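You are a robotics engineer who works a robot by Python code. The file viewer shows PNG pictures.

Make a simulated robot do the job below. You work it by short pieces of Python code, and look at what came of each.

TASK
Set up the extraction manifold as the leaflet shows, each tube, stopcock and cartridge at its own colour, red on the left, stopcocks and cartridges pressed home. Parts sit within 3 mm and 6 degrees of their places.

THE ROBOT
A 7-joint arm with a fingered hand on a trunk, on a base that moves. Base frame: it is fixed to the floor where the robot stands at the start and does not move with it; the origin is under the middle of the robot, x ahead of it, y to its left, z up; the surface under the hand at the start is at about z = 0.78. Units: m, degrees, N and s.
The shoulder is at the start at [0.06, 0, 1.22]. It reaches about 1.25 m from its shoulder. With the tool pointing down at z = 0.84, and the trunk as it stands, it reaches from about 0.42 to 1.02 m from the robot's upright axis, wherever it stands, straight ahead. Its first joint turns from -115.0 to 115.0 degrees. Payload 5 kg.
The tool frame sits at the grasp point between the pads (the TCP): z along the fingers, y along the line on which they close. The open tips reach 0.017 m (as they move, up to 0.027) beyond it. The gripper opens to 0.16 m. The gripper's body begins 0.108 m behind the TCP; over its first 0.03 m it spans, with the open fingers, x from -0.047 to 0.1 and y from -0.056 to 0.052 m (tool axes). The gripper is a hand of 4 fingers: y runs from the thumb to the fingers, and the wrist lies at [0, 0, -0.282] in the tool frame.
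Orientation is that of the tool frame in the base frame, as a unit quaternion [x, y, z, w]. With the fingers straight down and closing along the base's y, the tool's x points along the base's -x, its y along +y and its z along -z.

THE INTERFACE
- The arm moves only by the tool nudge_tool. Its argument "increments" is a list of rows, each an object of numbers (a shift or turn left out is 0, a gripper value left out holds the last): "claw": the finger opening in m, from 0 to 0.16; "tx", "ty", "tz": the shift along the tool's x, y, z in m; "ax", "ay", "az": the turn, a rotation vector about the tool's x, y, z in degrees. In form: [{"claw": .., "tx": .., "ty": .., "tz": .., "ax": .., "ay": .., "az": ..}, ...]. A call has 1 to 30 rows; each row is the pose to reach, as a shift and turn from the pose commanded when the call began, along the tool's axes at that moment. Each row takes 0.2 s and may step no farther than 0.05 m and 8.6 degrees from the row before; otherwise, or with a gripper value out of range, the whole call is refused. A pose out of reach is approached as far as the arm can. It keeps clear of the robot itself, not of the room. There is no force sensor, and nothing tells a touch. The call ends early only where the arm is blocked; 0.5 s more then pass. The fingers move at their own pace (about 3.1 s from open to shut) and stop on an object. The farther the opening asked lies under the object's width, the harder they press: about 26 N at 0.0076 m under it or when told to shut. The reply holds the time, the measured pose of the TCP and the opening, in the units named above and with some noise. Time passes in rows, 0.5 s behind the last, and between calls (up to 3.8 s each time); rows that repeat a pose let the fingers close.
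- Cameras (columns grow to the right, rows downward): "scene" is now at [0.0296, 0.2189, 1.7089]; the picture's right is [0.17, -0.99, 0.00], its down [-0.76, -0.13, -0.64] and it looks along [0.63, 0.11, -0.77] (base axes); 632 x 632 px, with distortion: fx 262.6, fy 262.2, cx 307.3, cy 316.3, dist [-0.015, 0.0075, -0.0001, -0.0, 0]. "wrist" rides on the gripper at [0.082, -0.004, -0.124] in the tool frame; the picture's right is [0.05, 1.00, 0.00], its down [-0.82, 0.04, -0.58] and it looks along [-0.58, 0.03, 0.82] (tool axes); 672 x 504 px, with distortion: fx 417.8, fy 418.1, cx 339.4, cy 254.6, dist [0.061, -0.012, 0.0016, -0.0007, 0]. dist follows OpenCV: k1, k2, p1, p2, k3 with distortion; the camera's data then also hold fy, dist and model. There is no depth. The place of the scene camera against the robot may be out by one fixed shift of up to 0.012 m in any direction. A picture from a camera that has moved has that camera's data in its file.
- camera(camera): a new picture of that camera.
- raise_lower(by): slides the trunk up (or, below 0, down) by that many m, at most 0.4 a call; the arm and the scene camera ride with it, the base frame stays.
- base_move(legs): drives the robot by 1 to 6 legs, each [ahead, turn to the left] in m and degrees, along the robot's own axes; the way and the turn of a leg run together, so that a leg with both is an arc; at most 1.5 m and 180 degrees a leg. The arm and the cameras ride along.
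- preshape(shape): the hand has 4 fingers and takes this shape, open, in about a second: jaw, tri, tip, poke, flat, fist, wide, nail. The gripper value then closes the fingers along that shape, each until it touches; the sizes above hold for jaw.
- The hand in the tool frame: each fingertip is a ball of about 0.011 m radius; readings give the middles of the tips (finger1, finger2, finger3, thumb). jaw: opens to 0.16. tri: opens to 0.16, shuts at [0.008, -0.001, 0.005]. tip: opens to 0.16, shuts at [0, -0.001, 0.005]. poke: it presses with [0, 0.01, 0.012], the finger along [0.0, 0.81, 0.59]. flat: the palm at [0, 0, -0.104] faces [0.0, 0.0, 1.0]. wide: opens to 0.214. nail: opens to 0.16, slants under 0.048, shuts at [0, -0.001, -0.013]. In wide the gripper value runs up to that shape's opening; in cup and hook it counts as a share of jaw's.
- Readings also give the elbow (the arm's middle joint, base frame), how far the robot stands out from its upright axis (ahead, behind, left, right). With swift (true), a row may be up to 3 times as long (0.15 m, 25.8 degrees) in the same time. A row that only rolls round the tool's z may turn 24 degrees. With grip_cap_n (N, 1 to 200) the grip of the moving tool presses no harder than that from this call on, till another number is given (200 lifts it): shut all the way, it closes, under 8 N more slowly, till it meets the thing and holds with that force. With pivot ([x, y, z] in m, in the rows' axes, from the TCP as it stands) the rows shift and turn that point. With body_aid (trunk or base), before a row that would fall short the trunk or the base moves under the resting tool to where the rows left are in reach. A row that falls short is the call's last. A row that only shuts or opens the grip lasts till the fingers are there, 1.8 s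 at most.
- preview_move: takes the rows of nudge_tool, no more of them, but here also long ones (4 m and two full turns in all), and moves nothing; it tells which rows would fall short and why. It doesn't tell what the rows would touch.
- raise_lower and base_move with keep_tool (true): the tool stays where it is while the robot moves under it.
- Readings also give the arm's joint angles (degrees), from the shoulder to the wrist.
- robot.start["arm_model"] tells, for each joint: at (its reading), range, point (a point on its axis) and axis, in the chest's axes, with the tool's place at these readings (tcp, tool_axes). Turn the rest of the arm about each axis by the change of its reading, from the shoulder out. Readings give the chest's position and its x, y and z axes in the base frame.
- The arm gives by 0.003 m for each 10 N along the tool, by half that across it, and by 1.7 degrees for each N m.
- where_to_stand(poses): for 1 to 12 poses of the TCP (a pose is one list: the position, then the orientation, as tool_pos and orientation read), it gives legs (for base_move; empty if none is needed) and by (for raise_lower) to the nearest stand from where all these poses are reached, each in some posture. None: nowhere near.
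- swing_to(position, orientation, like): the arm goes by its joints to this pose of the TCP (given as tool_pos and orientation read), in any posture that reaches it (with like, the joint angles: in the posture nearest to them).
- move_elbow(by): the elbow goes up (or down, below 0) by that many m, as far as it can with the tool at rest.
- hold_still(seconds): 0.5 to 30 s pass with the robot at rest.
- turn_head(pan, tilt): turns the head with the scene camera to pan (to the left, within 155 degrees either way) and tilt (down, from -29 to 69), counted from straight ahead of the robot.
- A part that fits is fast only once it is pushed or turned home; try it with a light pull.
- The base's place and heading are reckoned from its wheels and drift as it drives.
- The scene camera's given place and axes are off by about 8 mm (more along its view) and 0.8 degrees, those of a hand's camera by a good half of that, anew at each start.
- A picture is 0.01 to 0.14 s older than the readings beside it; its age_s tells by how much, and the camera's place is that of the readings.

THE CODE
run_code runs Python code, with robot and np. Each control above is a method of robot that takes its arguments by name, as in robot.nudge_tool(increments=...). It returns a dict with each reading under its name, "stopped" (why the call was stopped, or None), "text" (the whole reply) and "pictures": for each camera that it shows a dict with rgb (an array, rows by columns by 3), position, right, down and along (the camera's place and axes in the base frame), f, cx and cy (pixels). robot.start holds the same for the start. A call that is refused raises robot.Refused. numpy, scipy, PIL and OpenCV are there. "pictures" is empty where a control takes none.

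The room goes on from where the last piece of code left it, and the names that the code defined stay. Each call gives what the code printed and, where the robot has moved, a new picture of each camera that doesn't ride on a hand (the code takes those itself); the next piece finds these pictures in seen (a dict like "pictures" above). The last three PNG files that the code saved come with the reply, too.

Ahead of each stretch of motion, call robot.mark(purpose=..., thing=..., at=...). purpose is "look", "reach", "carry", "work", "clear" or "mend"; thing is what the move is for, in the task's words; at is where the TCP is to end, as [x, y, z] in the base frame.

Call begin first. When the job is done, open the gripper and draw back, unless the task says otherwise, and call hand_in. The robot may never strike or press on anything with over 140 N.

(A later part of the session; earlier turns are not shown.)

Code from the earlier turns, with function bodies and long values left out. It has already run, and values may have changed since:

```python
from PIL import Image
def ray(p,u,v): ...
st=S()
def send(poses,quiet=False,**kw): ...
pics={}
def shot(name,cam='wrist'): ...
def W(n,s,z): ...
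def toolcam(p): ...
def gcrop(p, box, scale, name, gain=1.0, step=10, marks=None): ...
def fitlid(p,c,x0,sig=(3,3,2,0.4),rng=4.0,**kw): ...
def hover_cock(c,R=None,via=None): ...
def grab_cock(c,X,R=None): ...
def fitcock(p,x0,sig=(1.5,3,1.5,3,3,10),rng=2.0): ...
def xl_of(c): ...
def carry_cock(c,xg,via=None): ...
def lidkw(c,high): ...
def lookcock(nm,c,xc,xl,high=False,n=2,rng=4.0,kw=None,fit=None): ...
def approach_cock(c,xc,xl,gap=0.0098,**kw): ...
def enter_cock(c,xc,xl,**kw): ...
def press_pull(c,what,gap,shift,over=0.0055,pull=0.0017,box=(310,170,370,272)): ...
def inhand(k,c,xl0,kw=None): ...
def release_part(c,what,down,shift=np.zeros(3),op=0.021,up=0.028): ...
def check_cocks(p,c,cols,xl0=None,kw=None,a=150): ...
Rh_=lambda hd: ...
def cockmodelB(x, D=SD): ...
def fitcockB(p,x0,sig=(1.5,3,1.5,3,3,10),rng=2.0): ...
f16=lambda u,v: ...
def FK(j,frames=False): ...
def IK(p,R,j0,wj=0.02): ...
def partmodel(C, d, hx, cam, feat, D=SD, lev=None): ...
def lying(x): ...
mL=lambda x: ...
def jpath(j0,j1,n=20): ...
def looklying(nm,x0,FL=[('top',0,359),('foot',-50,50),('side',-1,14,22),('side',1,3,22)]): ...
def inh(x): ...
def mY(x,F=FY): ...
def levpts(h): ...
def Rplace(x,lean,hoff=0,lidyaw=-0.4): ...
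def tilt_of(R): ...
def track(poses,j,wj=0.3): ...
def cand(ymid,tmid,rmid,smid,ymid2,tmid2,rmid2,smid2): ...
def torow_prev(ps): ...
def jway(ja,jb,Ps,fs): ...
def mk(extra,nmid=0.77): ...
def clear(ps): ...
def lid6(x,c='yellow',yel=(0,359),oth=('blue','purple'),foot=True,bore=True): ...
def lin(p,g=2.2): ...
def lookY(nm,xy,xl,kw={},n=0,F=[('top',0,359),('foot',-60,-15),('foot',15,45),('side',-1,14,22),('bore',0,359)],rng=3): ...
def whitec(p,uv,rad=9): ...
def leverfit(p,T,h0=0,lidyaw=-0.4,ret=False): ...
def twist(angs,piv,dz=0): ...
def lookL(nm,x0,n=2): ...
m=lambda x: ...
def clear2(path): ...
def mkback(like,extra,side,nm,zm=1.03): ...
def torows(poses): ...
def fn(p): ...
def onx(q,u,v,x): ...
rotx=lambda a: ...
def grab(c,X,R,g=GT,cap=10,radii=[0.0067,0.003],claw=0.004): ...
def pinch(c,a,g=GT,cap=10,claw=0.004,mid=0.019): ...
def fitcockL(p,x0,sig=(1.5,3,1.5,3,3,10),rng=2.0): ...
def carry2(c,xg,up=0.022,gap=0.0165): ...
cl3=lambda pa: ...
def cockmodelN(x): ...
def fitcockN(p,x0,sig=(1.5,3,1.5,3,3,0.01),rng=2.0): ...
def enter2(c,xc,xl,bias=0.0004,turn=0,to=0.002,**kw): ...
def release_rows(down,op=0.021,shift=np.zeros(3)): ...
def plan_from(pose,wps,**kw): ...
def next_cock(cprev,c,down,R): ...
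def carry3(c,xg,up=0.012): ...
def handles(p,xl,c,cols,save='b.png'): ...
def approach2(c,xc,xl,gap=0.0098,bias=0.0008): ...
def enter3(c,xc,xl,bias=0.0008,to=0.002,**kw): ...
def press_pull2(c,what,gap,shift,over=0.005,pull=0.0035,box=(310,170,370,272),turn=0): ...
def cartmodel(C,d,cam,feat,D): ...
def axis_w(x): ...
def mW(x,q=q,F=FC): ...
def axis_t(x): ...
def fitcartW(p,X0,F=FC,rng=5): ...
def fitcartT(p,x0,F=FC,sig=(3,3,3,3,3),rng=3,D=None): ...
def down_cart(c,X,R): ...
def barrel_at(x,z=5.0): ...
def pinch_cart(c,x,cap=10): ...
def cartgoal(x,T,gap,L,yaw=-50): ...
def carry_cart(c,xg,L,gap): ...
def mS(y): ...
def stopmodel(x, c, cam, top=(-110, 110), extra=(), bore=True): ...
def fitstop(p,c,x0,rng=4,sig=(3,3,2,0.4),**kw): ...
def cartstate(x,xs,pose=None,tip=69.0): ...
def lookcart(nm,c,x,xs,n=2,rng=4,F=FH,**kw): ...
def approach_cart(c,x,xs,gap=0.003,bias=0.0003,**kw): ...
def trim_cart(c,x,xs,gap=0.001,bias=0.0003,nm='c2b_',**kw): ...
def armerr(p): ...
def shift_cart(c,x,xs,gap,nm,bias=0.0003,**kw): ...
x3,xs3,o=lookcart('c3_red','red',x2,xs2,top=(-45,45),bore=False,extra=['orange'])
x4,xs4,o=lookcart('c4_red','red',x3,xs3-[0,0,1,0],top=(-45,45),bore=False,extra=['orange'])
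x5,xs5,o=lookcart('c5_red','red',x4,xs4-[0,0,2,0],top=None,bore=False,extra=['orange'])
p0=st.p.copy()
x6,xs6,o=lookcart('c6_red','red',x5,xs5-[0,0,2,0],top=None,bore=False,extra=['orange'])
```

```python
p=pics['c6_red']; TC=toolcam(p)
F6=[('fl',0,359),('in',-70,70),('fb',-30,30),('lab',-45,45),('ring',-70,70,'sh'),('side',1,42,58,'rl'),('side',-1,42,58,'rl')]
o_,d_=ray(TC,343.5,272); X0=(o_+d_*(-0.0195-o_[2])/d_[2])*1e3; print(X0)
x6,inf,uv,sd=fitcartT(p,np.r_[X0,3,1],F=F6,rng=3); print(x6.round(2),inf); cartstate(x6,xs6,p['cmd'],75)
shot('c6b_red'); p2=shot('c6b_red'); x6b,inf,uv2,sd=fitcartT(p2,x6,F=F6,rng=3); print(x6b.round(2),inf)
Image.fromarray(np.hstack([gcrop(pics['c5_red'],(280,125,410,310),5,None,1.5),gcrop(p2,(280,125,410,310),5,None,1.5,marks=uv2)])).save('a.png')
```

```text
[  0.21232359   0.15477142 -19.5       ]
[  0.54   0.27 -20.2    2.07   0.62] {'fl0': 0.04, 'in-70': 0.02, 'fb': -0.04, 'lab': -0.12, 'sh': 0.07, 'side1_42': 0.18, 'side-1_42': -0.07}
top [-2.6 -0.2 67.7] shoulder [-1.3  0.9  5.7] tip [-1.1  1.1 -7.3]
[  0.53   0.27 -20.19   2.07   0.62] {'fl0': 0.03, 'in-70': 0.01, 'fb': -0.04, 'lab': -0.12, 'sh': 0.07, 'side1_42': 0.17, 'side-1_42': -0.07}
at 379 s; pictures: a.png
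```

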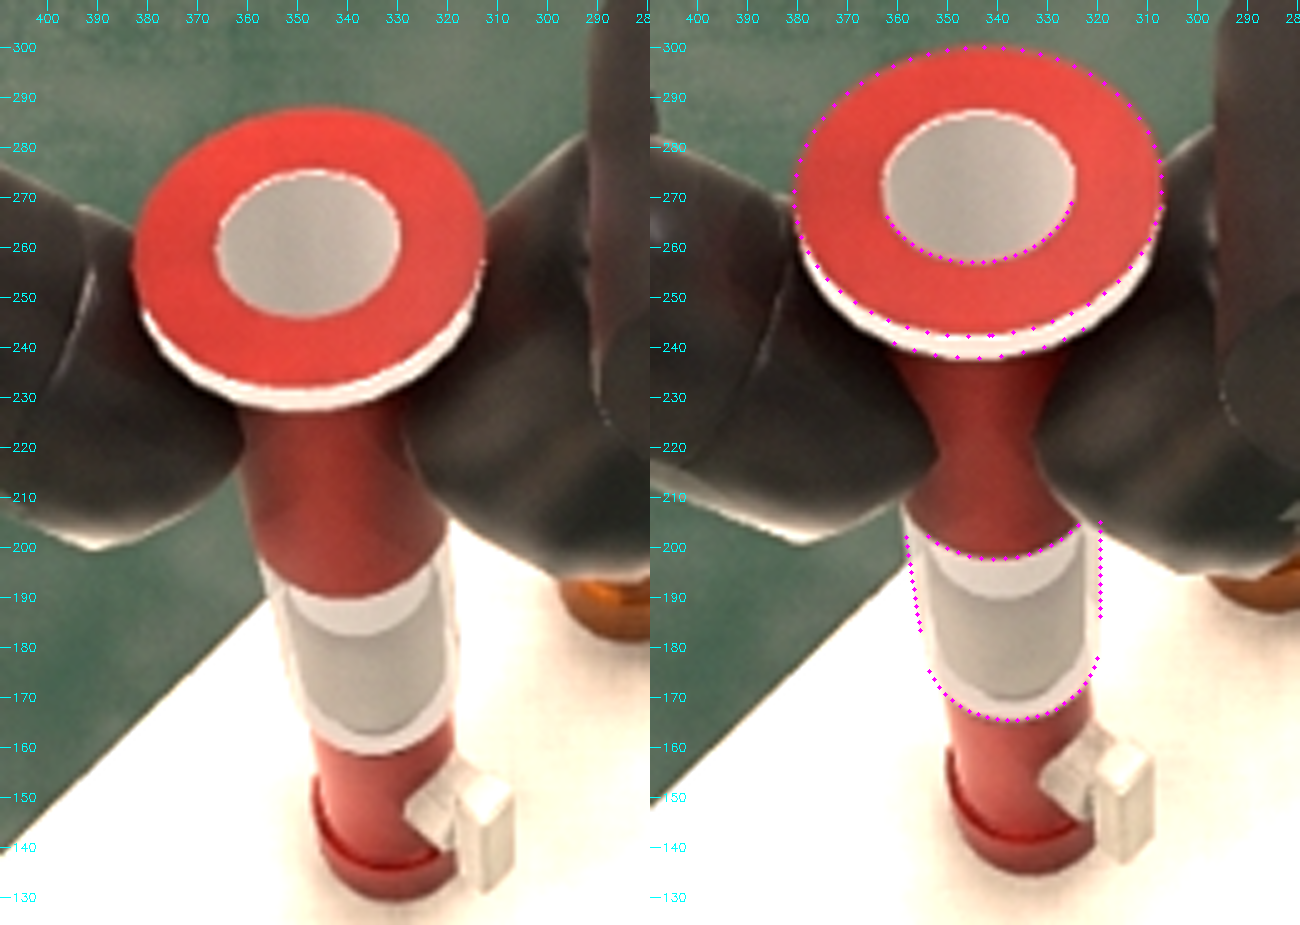

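```python
Image.fromarray(np.vstack([gcrop(pics[k],(120,150,600,400),3,None,1.8,step=20)[:650] for k in ('c5_red','c6b_red')])).save('a.png')
print(st.last['text'][:1500])
```

```text
t: 378.5
tool_pos: [0.7227, 0.0726, 1.0098]
orientation: [0.274, 0.961, 0.029, 0.015]
width: 0.01
shape: tip
fingertips: [[0.0298, 0.0937, 0.0045], [-0.0003, 0.011, 0.0036], [-0.0299, 0.0949, 0.0051], [0.0, -0.0158, 0.0026]]
joint angles: [-22.4, 23.9, -44.0, 134.6, 39.4, 31.1, -94.0]
elbow: [0.4605, 0.1754, 1.666]
joints allow a turn about the tool's z of: [300.0, -180.0]
trunk travel left (down, up): [-0.575, 0.415]
robot x, y, heading: [0.2052, 0.0339, 17.5]
stands out: [0.613, 0.31, 0.368, 0.35]
chest position: [0.2078, 0.0322, 1.2197]
chest axes: [[0.9536, 0.3011, 0.0002], [-0.3011, 0.9536, -0.0001], [-0.0003, 0.0, 1.0]]
head pan, tilt: [25.1, 40.1]
at 379 s; pictures: a.png
```

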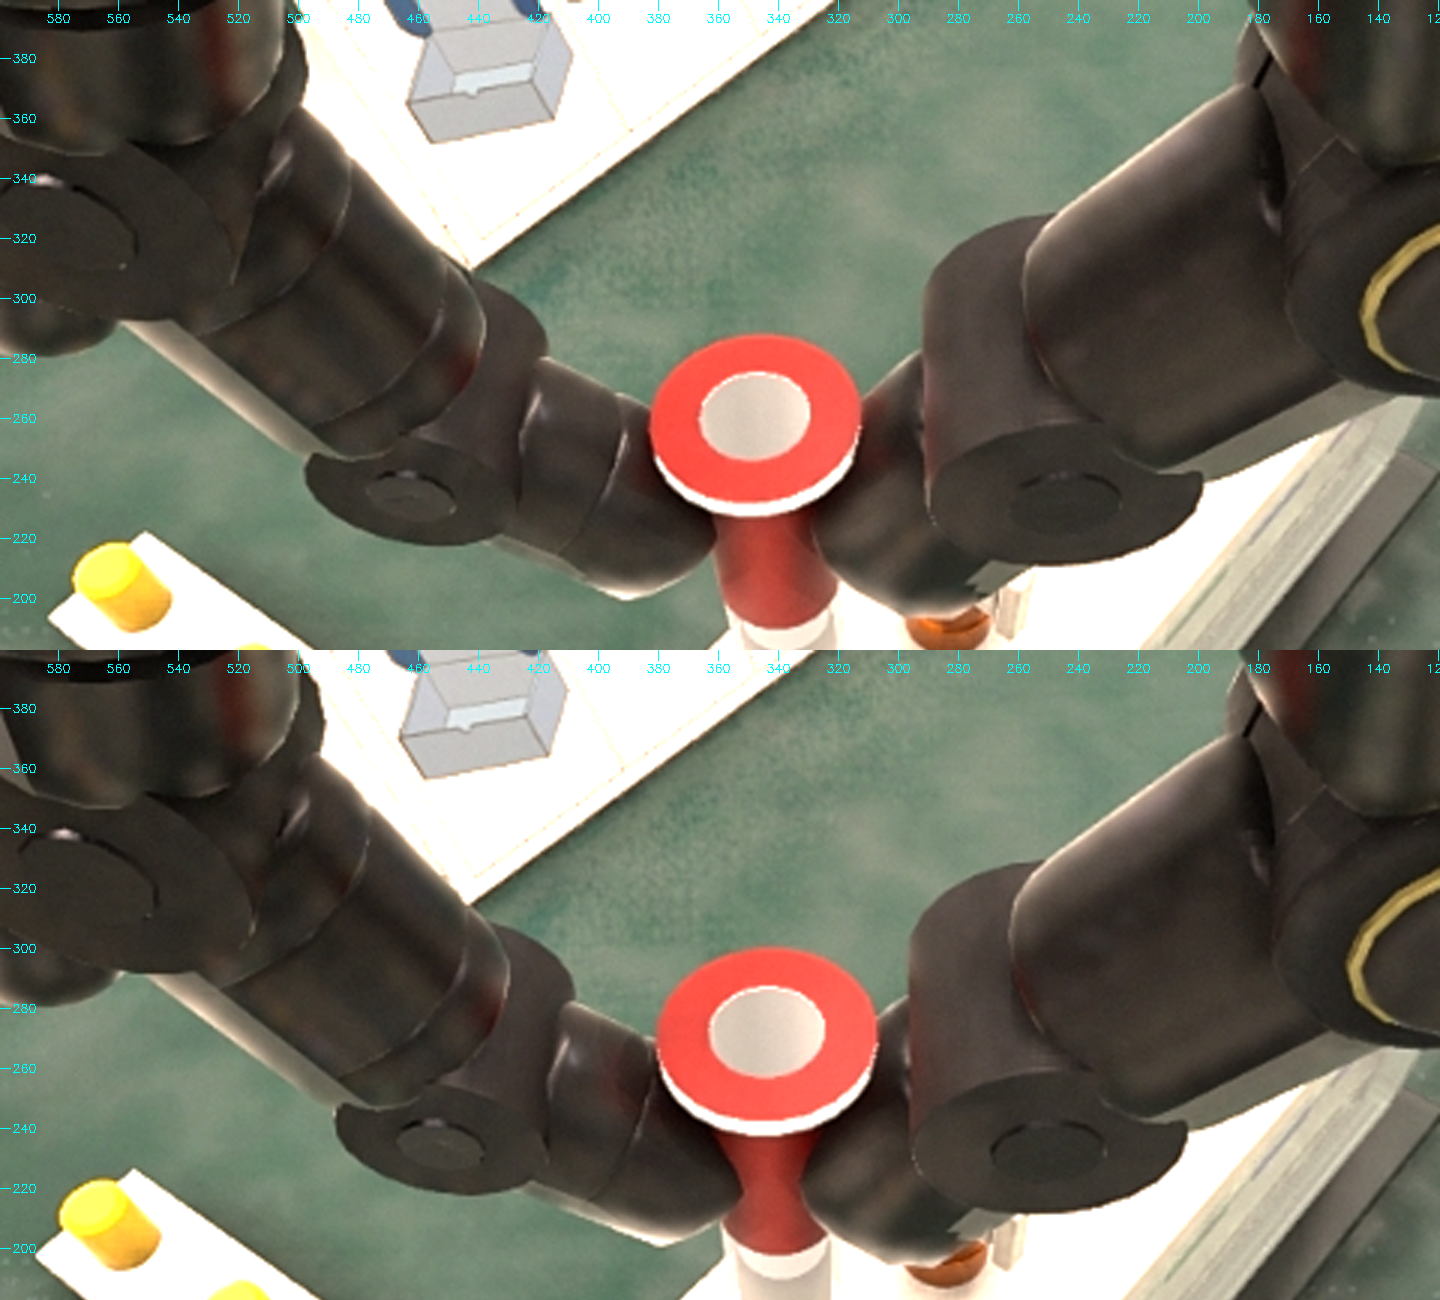

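```python
robot.mark(purpose='work',thing='red cartridge (take a clean hold for the light pull)',at=list(st.p+[0,0,0.006]))
p0=st.p.copy()
r=send([(p0,st.R,0.014),(p0+[0,0,0.001],st.R,0.021),(p0+[0,0,0.004],st.R,0.022),(p0+[0,0,0.006],st.R,0.022)]); print(r['fingertips'])
x0=x6.copy(); x0[2]+=6
x7,xs7,o=lookcart('c7_red','red',x0,xs6,F=F6,top=None,bore=False,extra=['orange']); print(armerr(pics['c7_red']).round(1),barrel_at(x7))
```

```text
t 379.8 pos [0.723, 0.0746, 1.0157] err mm [-1.1  0.3 -0.8] deg [-0.06 -0.15 -0.24] w 0.023 j [-23.2, 23.3, -44.7, 134.6, 38.4, 31.5, -92.9]
[[0.0302, 0.1173, -0.0079], [-0.0002, 0.0212, 0.0055], [-0.031, 0.1195, -0.0099], [-0.0008, -0.0238, 0.0048]]
stop [712.55, -157.39, 964.35, -0.3] {'pfoot': 0.01, 'lnear': -0.01, 'orange': 0.0}
part [-0.2, 1.12, -15.22, 3.18, 0.48] {'fl0': 0.02, 'in-70': -0.04, 'fb': -0.03, 'lab': -0.08, 'sh': 0.07, 'side1_42': 0.17, 'side-1_42': -0.09}
top [-1.6  0.6 67.4] shoulder [-1.1  0.9  5.4] tip [-1.1  0.9 -7.6]
[-1.3 -0.5 -0.9] [-2.73842129e-02 -7.00648123e-04  5.00000000e+00]
at 380 s; pictures: scene, a.png, b.png
```

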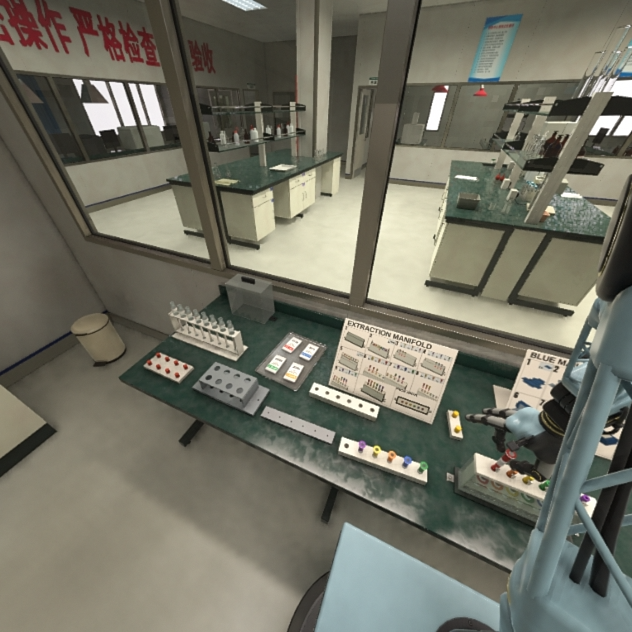

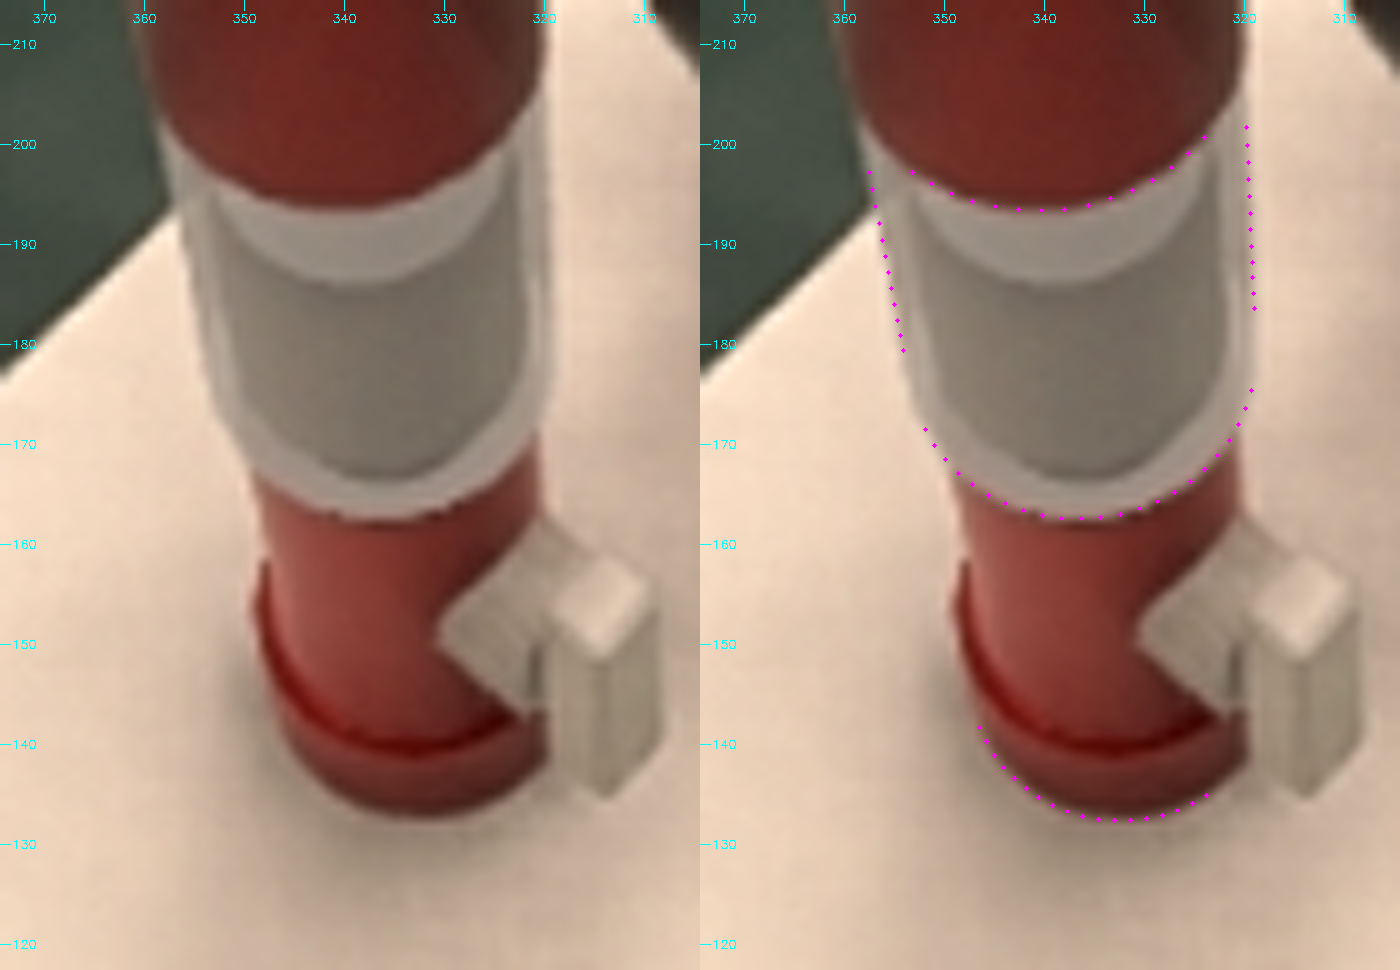

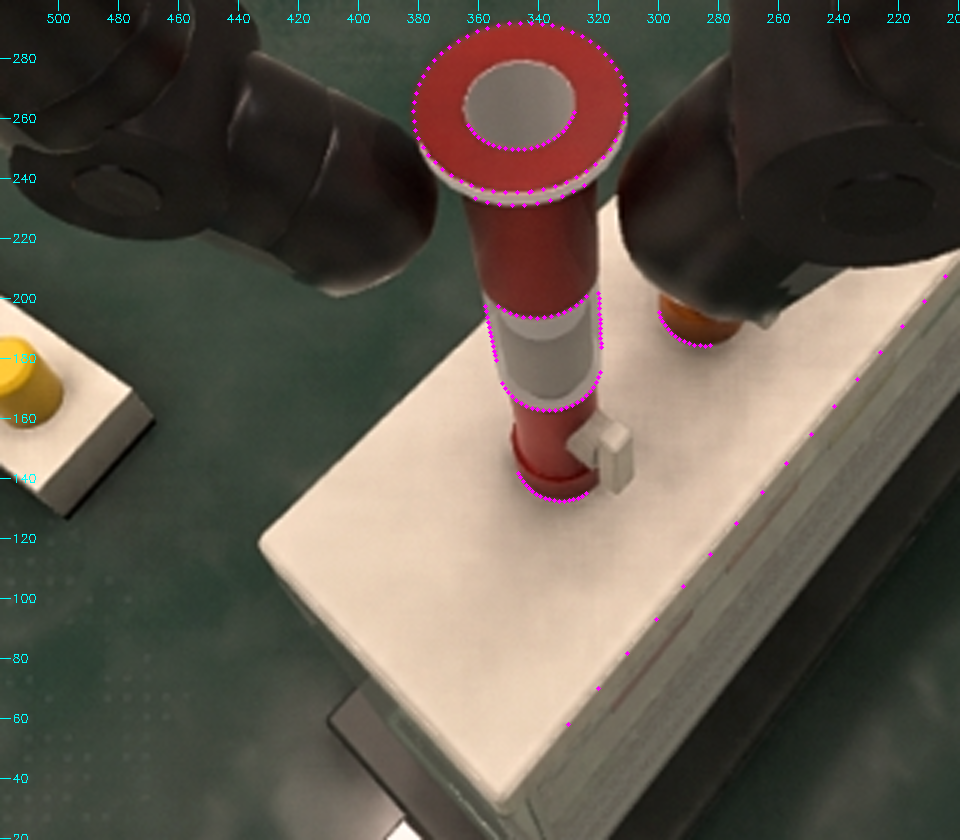

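```python
p1=st.p+st.R.apply([-0.0014,-0.0002,0])+[0,0,0.0008]
r=send([(p1,st.R,0.019),(p1,st.R,0.008)],grip_cap_n=8); print(r['fingertips'])
x8,xs8,o=lookcart('c8_red','red',x7+[1.4,0,0.8,0,0],xs7,top=None,bore=False,extra=['orange']); print(barrel_at(x8))
robot.mark(purpose='work',thing='red cartridge (light pull)',at=list(st.p+[0,0,0.0045]))
p0=st.p.copy(); r=send([(p0+[0,0,0.002],st.R,None),(p0+[0,0,0.0045],st.R,None)]); print(r['fingertips'])
x9,xs9,o=lookcart('c9_red','red',x8,xs8+[0,0,3,0],top=None,bore=False,extra=['orange'])
Image.fromarray(np.hstack([gcrop(pics[k],(290,20,450,300),4,None,1.1,step=20) for k in ('c8_red','c9_red')])).save('b.png')
```

```text
t 381.3 pos [0.7234, 0.0719, 1.016] err mm [-1.8 -1.5 -1.3] deg [-0.06 -0.15 -0.24] w 0.0125 j [-23.1, 23.3, -44.9, 134.4, 38.2, 31.8, -92.9]
[[0.0303, 0.1104, -0.0043], [0.0003, 0.0145, 0.0064], [-0.0305, 0.1111, -0.0042], [-0.0003, -0.0176, 0.0041]]
stop [712.63, -157.42, 964.17, -0.29] {'pfoot': 0.01, 'lnear': -0.01, 'orange': 0.02}
part [1.14, 1.25, -14.47, 3.17, 0.55] {'fl-50': 0.09, 'fl120': 0.03, 'in-70': 0.03, 'fb': 0.0, 'lab': -0.1, 'sh': 0.06, 'side1_40': 0.2, 'side-1_40': -0.17}
top [-1.7  0.6 67.6] shoulder [-1.2  0.9  5.6] tip [-1.2  1.  -7.4]
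[1.32144161 0.16694132 5.        ]
t 382.2 pos [0.7238, 0.0721, 1.0195] err mm [-1.4 -1.3 -2.3] deg [-0.06 -0.15 -0.24] w 0.0121 j [-23.5, 23.0, -45.2, 134.3, 37.6, 32.0, -92.3]
[[0.0303, 0.0947, 0.0034], [0.0003, 0.0145, 0.0064], [-0.03, 0.0969, 0.0029], [-0.0003, -0.0176, 0.0041]]
stop [712.02, -157.83, 967.72, -0.31] {'pfoot': -0.01, 'lnear': 0.02, 'orange': 0.02}
part [1.07, 1.42, -13.98, 4.04, 0.56] {'fl-50': 0.11, 'fl120': 0.01, 'in-70': 0.02, 'fb': 0.01, 'lab': -0.08, 'sh': 0.09, 'side1_40': 0.1, 'side-1_40': -0.08}
top [-0.8  1.1 68.1] shoulder [-1.2  0.8  6.1] tip [-1.2  0.7 -6.9]
at 382 s; pictures: scene, a.png, b.png
```

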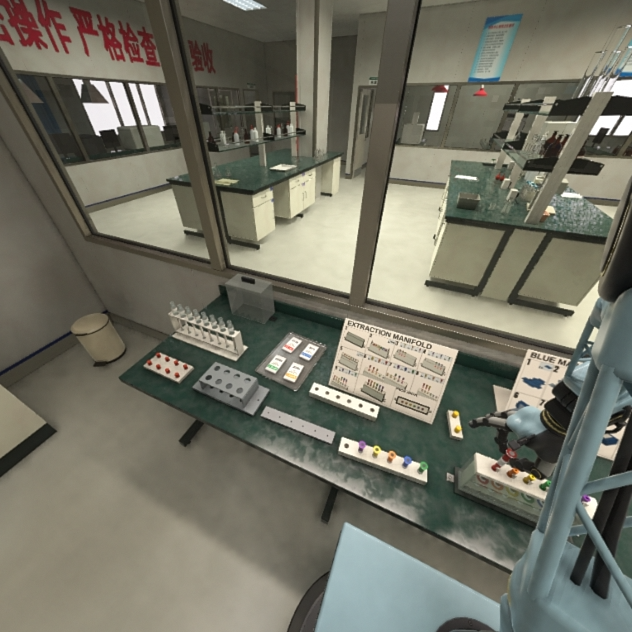

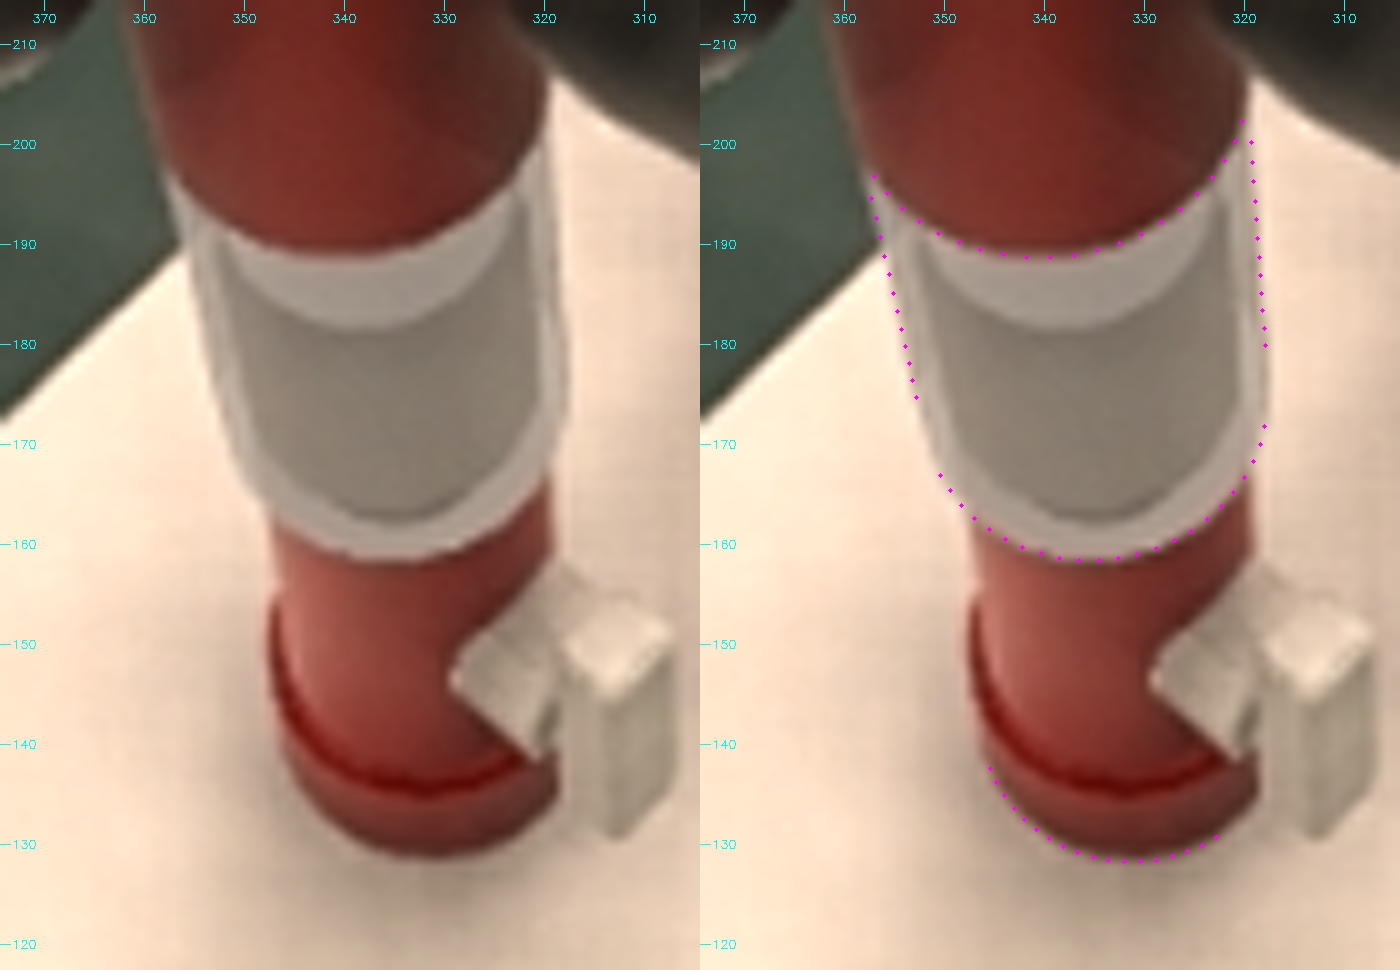

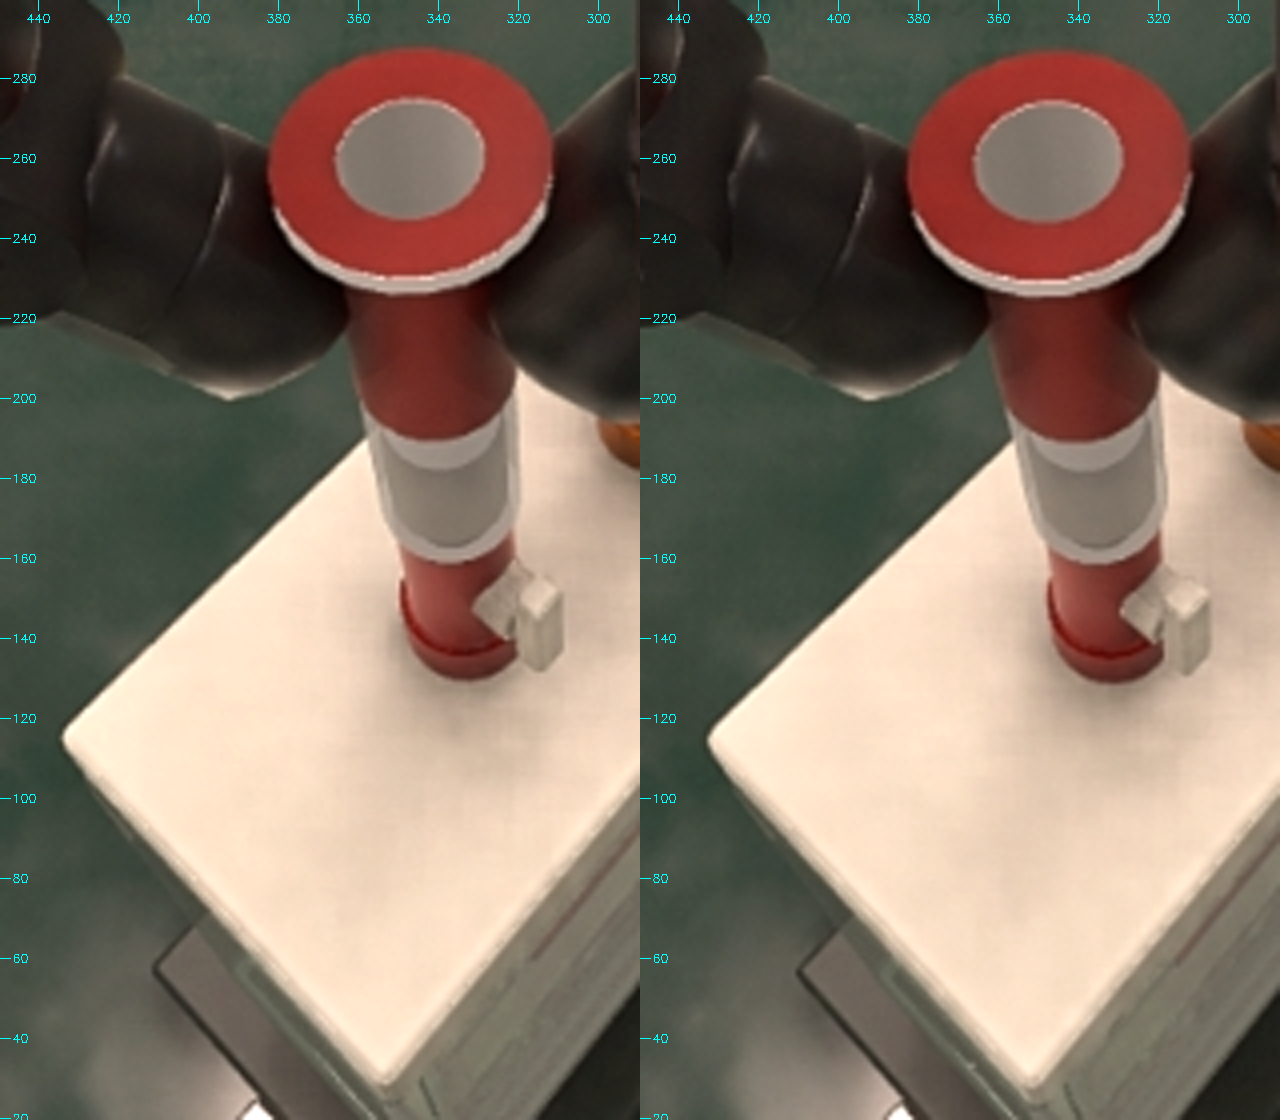

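```python
robot.mark(purpose='work',thing='red cartridge (press home from above)',at=list(st.p+[0,0,0.020]))
p3=st.p+[0,0,-0.004]
rows=[(p3+[0,0,0.0012],st.R,None),(p3,st.R,None),(p3,st.R,0.019),(p3,st.R,0.028),(p3+[0,0,0.002],st.R,0.036),(p3+[0,0,0.012],st.R,0.036),(p3+[0,0,0.026],st.R,0.036),(p3+[0,0,0.036],st.R,0.032),(p3+[0,0,0.037],st.R,0.021),(p3+[0,0,0.036],st.R,0.011),(p3+[0,0,0.035],st.R,0.0)]
r=send(rows,grip_cap_n=10); print(r['fingertips'])
shot('ca_red'); p=shot('ca_red')
FT=[('fl',-60,60),('in',-60,60),('fb',-30,30),('lab',-60,60),('ring',-70,70,'sh'),('side',1,25,32),('side',-1,25,32),('side',1,40,58,'rl'),('side',-1,40,58,'rl')]
xa,xsa,o=lookcart('ca_red','red',np.r_[1.3,-1,20,3.3,0.5],xs8,n=0,F=FT,top=None,bore=False)
gcrop(p,(270,90,420,290),6,'a.png',1.5)
```

```text
t 386.0 pos [0.7237, 0.072, 1.0524] err mm [-1.5 -1.4 -0.4] deg [-0.06 -0.15 -0.24] w 0.0092 j [-28.4, 19.8, -50.5, 133.4, 32.2, 35.4, -87.4]
[[0.0299, 0.1232, -0.0131], [0.0002, 0.0141, 0.0057], [-0.0301, 0.1243, -0.0128], [-0.0003, -0.0176, 0.0041]]
stop [713.16, -157.14, 963.76, -0.37] {'pfoot': 0.01, 'lnear': 0.0}
part [2.17, 0.49, 18.86, 3.91, 0.32] {'fl-60': 0.08, 'in-60': -0.08, 'fb': 0.01, 'lab': -0.06, 'sh': 0.06, 'side1_25': 0.11, 'side-1_25': -0.08, 'side1_40': -0.01, 'side-1_40': -0.05}
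top [-1.6  1.7 70.2] shoulder [-1.6  1.3  8.2] tip [-1.6  1.2 -4.8]
at 386 s; pictures: scene, b.png, a.png
```

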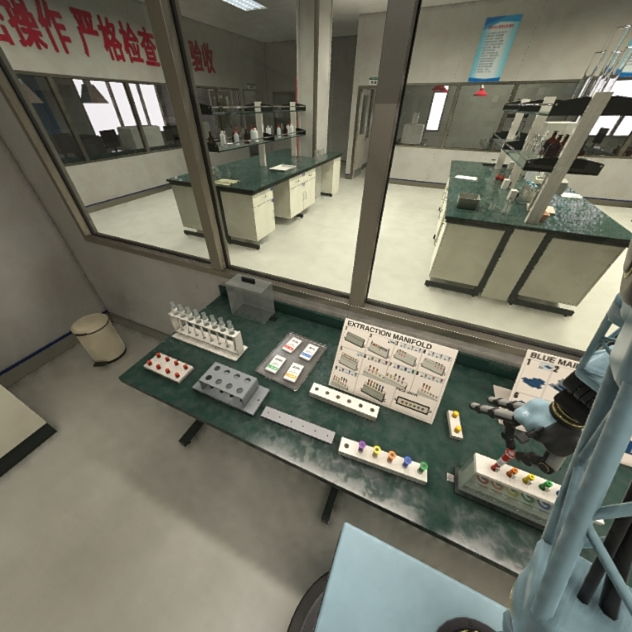

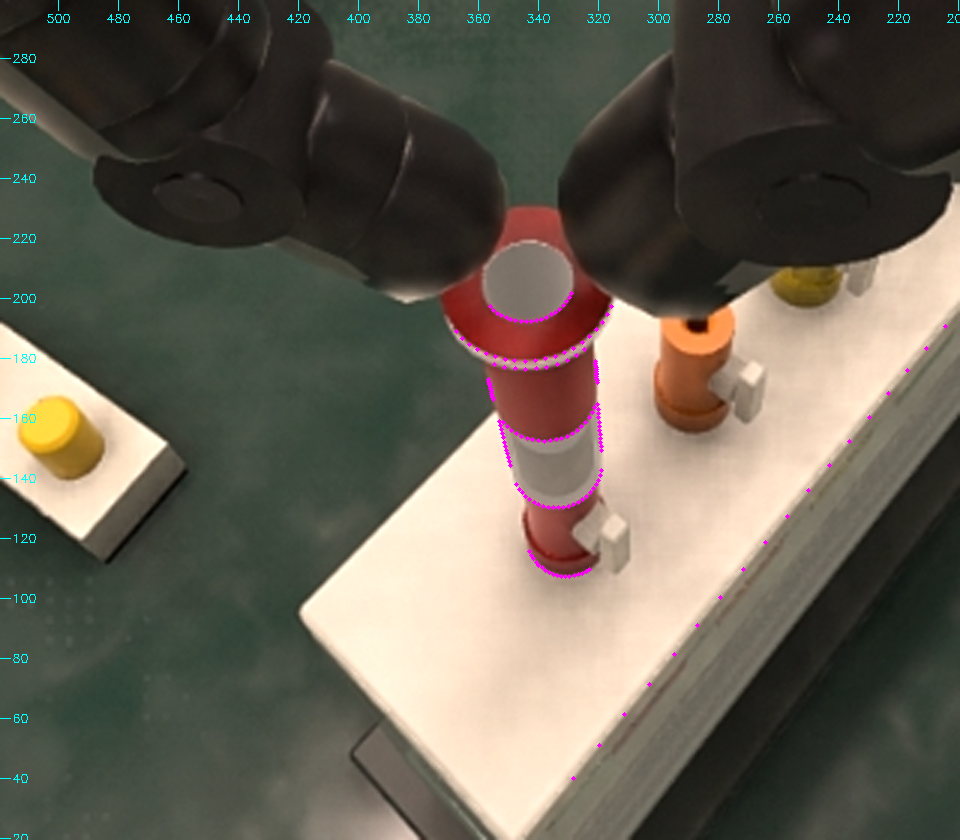

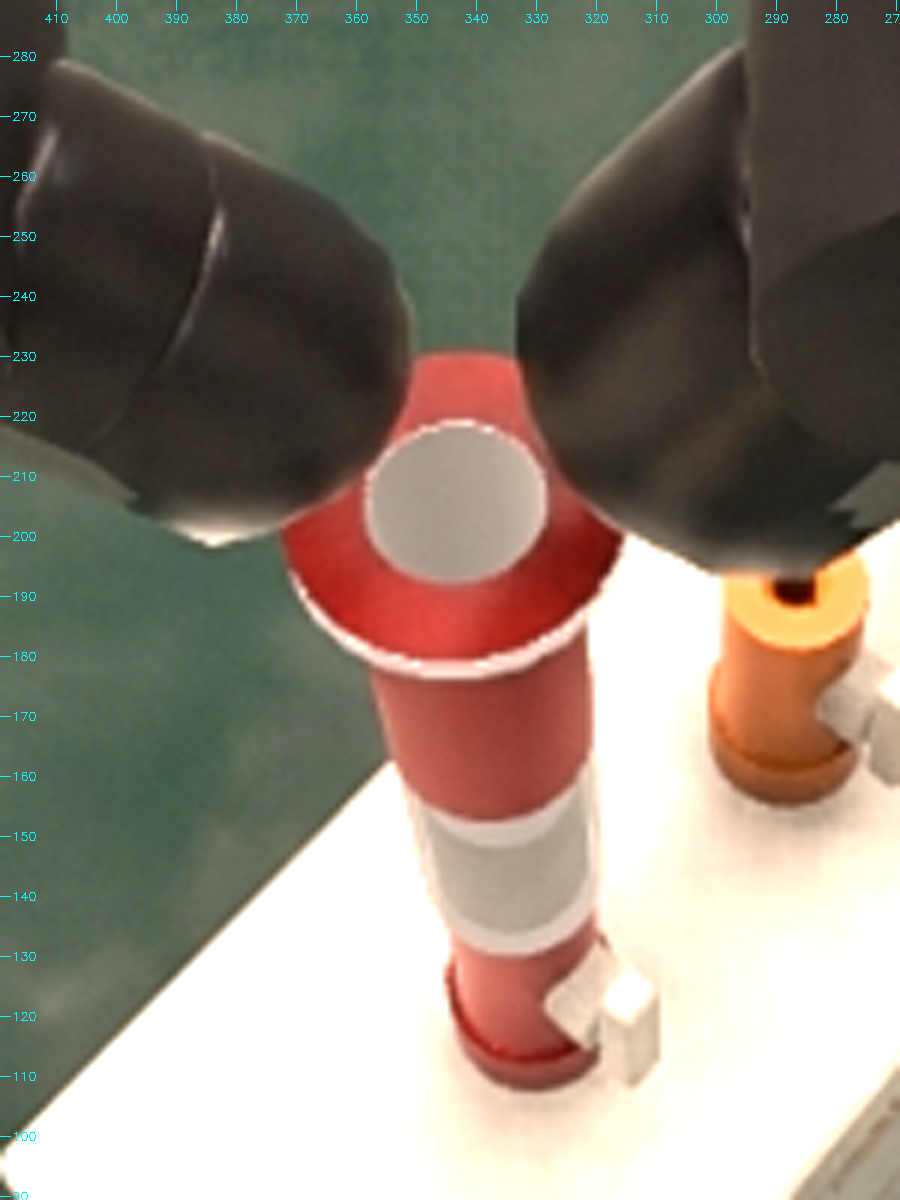

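```python
shot('cb_red'); 
FT=[('fl',-60,60),('fl',165,195),('in',0,359),('fb',-30,30),('lab',-60,60),('ring',-70,70,'sh'),('side',1,25,32),('side',-1,25,32),('side',1,40,58,'rl'),('side',-1,40,58,'rl')]
FT=[f for f in FT if f[0]!='in']+[('in',-70,70)]
for nm in ('ca_red','cb_red'):
    xa,xsa,o=lookcart(nm,'red',xa,xsa,n=0,F=FT,top=None,bore=False,extra=['orange'])
p=pics['cb_red']; gcrop(p,(270,90,420,290),6,'a.png',1.5)
```

```text
stop [713.11, -157.11, 964.0, -0.37] {'pfoot': 0.04, 'lnear': -0.02, 'orange': -0.04}
part [1.79, 0.52, 19.7, 3.93, 0.42] {'fl-60': 0.08, 'fl165': 0.38, 'fb': -0.03, 'lab': -0.05, 'sh': 0.07, 'side1_25': 0.18, 'side-1_25': -0.16, 'side1_40': 0.04, 'side-1_40': -0.12, 'in-70': -0.02}
top [-1.2  1.5 69.1] shoulder [-1.4  1.1  7.1] tip [-1.4  1.  -5.9]
stop [713.11, -157.11, 963.99, -0.37] {'pfoot': 0.04, 'lnear': -0.01, 'orange': -0.04}
part [1.8, 0.52, 19.68, 3.93, 0.42] {'fl-60': 0.07, 'fl165': 0.38, 'fb': -0.03, 'lab': -0.05, 'sh': 0.07, 'side1_25': 0.2, 'side-1_25': -0.16, 'side1_40': 0.05, 'side-1_40': -0.14, 'in-70': -0.01}
top [-1.2  1.5 69.1] shoulder [-1.4  1.1  7.1] tip [-1.4  1.1 -5.9]
at 386 s; pictures: b.png, a.png
```

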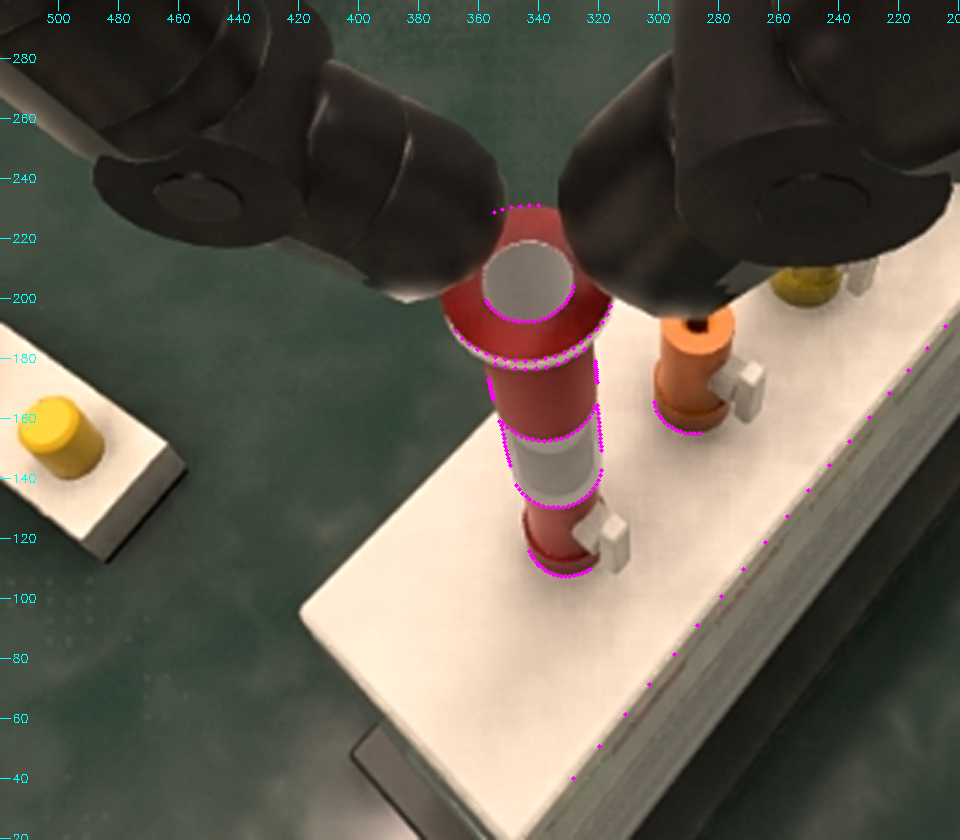

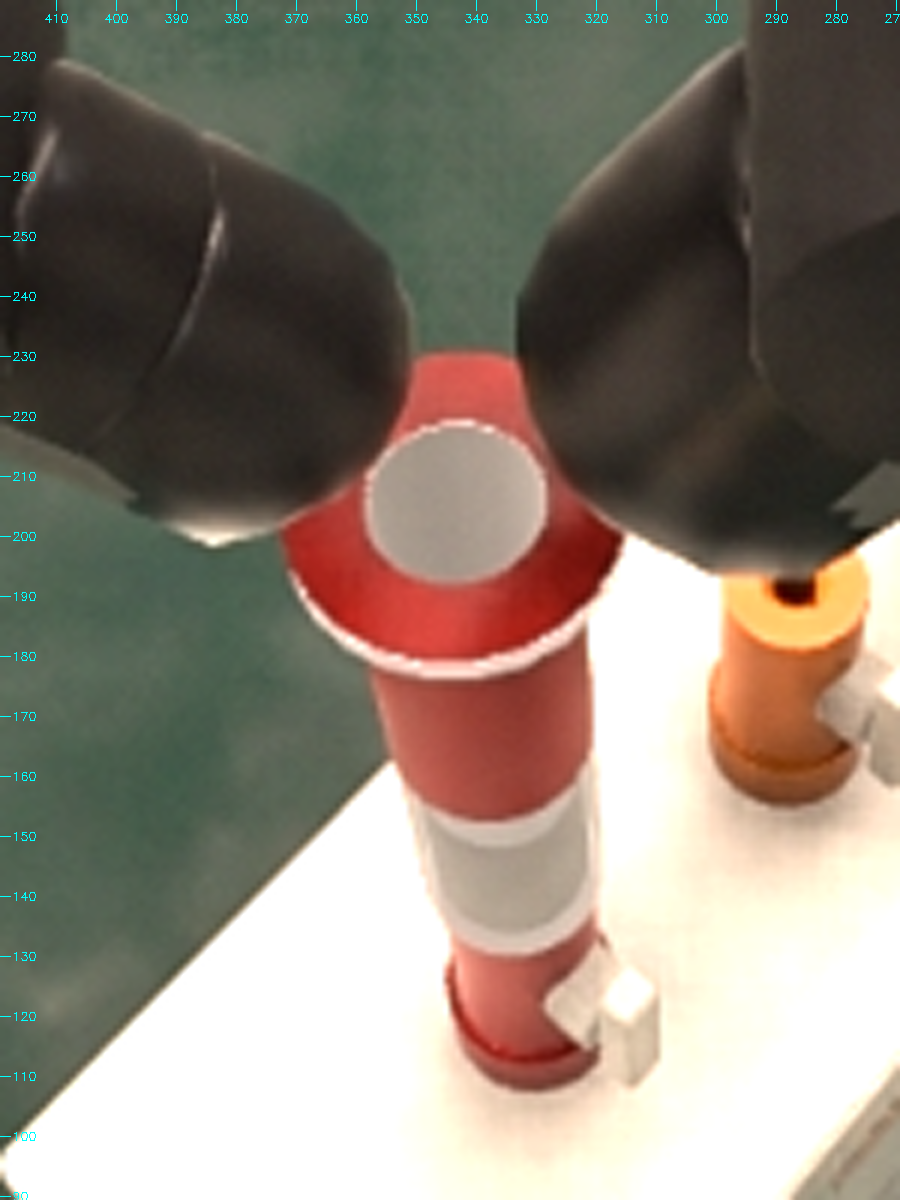

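```python
p0=st.p.copy()
r=send([(p0+[0,0,-0.002],st.R,0.0),(p0+[0,0,-0.004],st.R,0.0),(p0+[0,0,-0.006],st.R,0.0)]); print(r['fingertips'])
xb,xsb,o=lookcart('cc_red','red',xa-[0,0,4,0,0],xsa-[0,0,1,0],F=FT,top=None,bore=False,extra=['orange'])
gcrop(pics['cc_red'],(270,90,420,290),6,'a.png',1.5)
```

```text
t 387.3 pos [0.7245, 0.0718, 1.0451] err mm [-0.7 -1.6 -1.7] deg [-0.06 -0.15 -0.24] w 0.0 j [-27.3, 20.6, -49.3, 133.5, 33.4, 34.8, -88.5]
[[0.03, 0.11, -0.0029], [-0.0003, 0.0065, 0.006], [-0.0299, 0.11, -0.0032], [0.0003, -0.012, 0.0037]]
stop [712.65, -157.19, 963.94, -0.37] {'pfoot': 0.04, 'lnear': -0.02, 'orange': -0.01}
part [2.16, 0.51, 13.55, 3.94, 0.35] {'fl-60': 0.09, 'fl165': None, 'fb': 0.06, 'lab': -0.04, 'sh': 0.06, 'side1_25': 0.11, 'side-1_25': -0.01, 'side1_40': -0.01, 'side-1_40': -0.06, 'in-70': -0.1}
top [-1.4  1.6 69.3] shoulder [-1.4  1.2  7.3] tip [-1.5  1.1 -5.7]
at 387 s; pictures: scene, b.png, a.png
```

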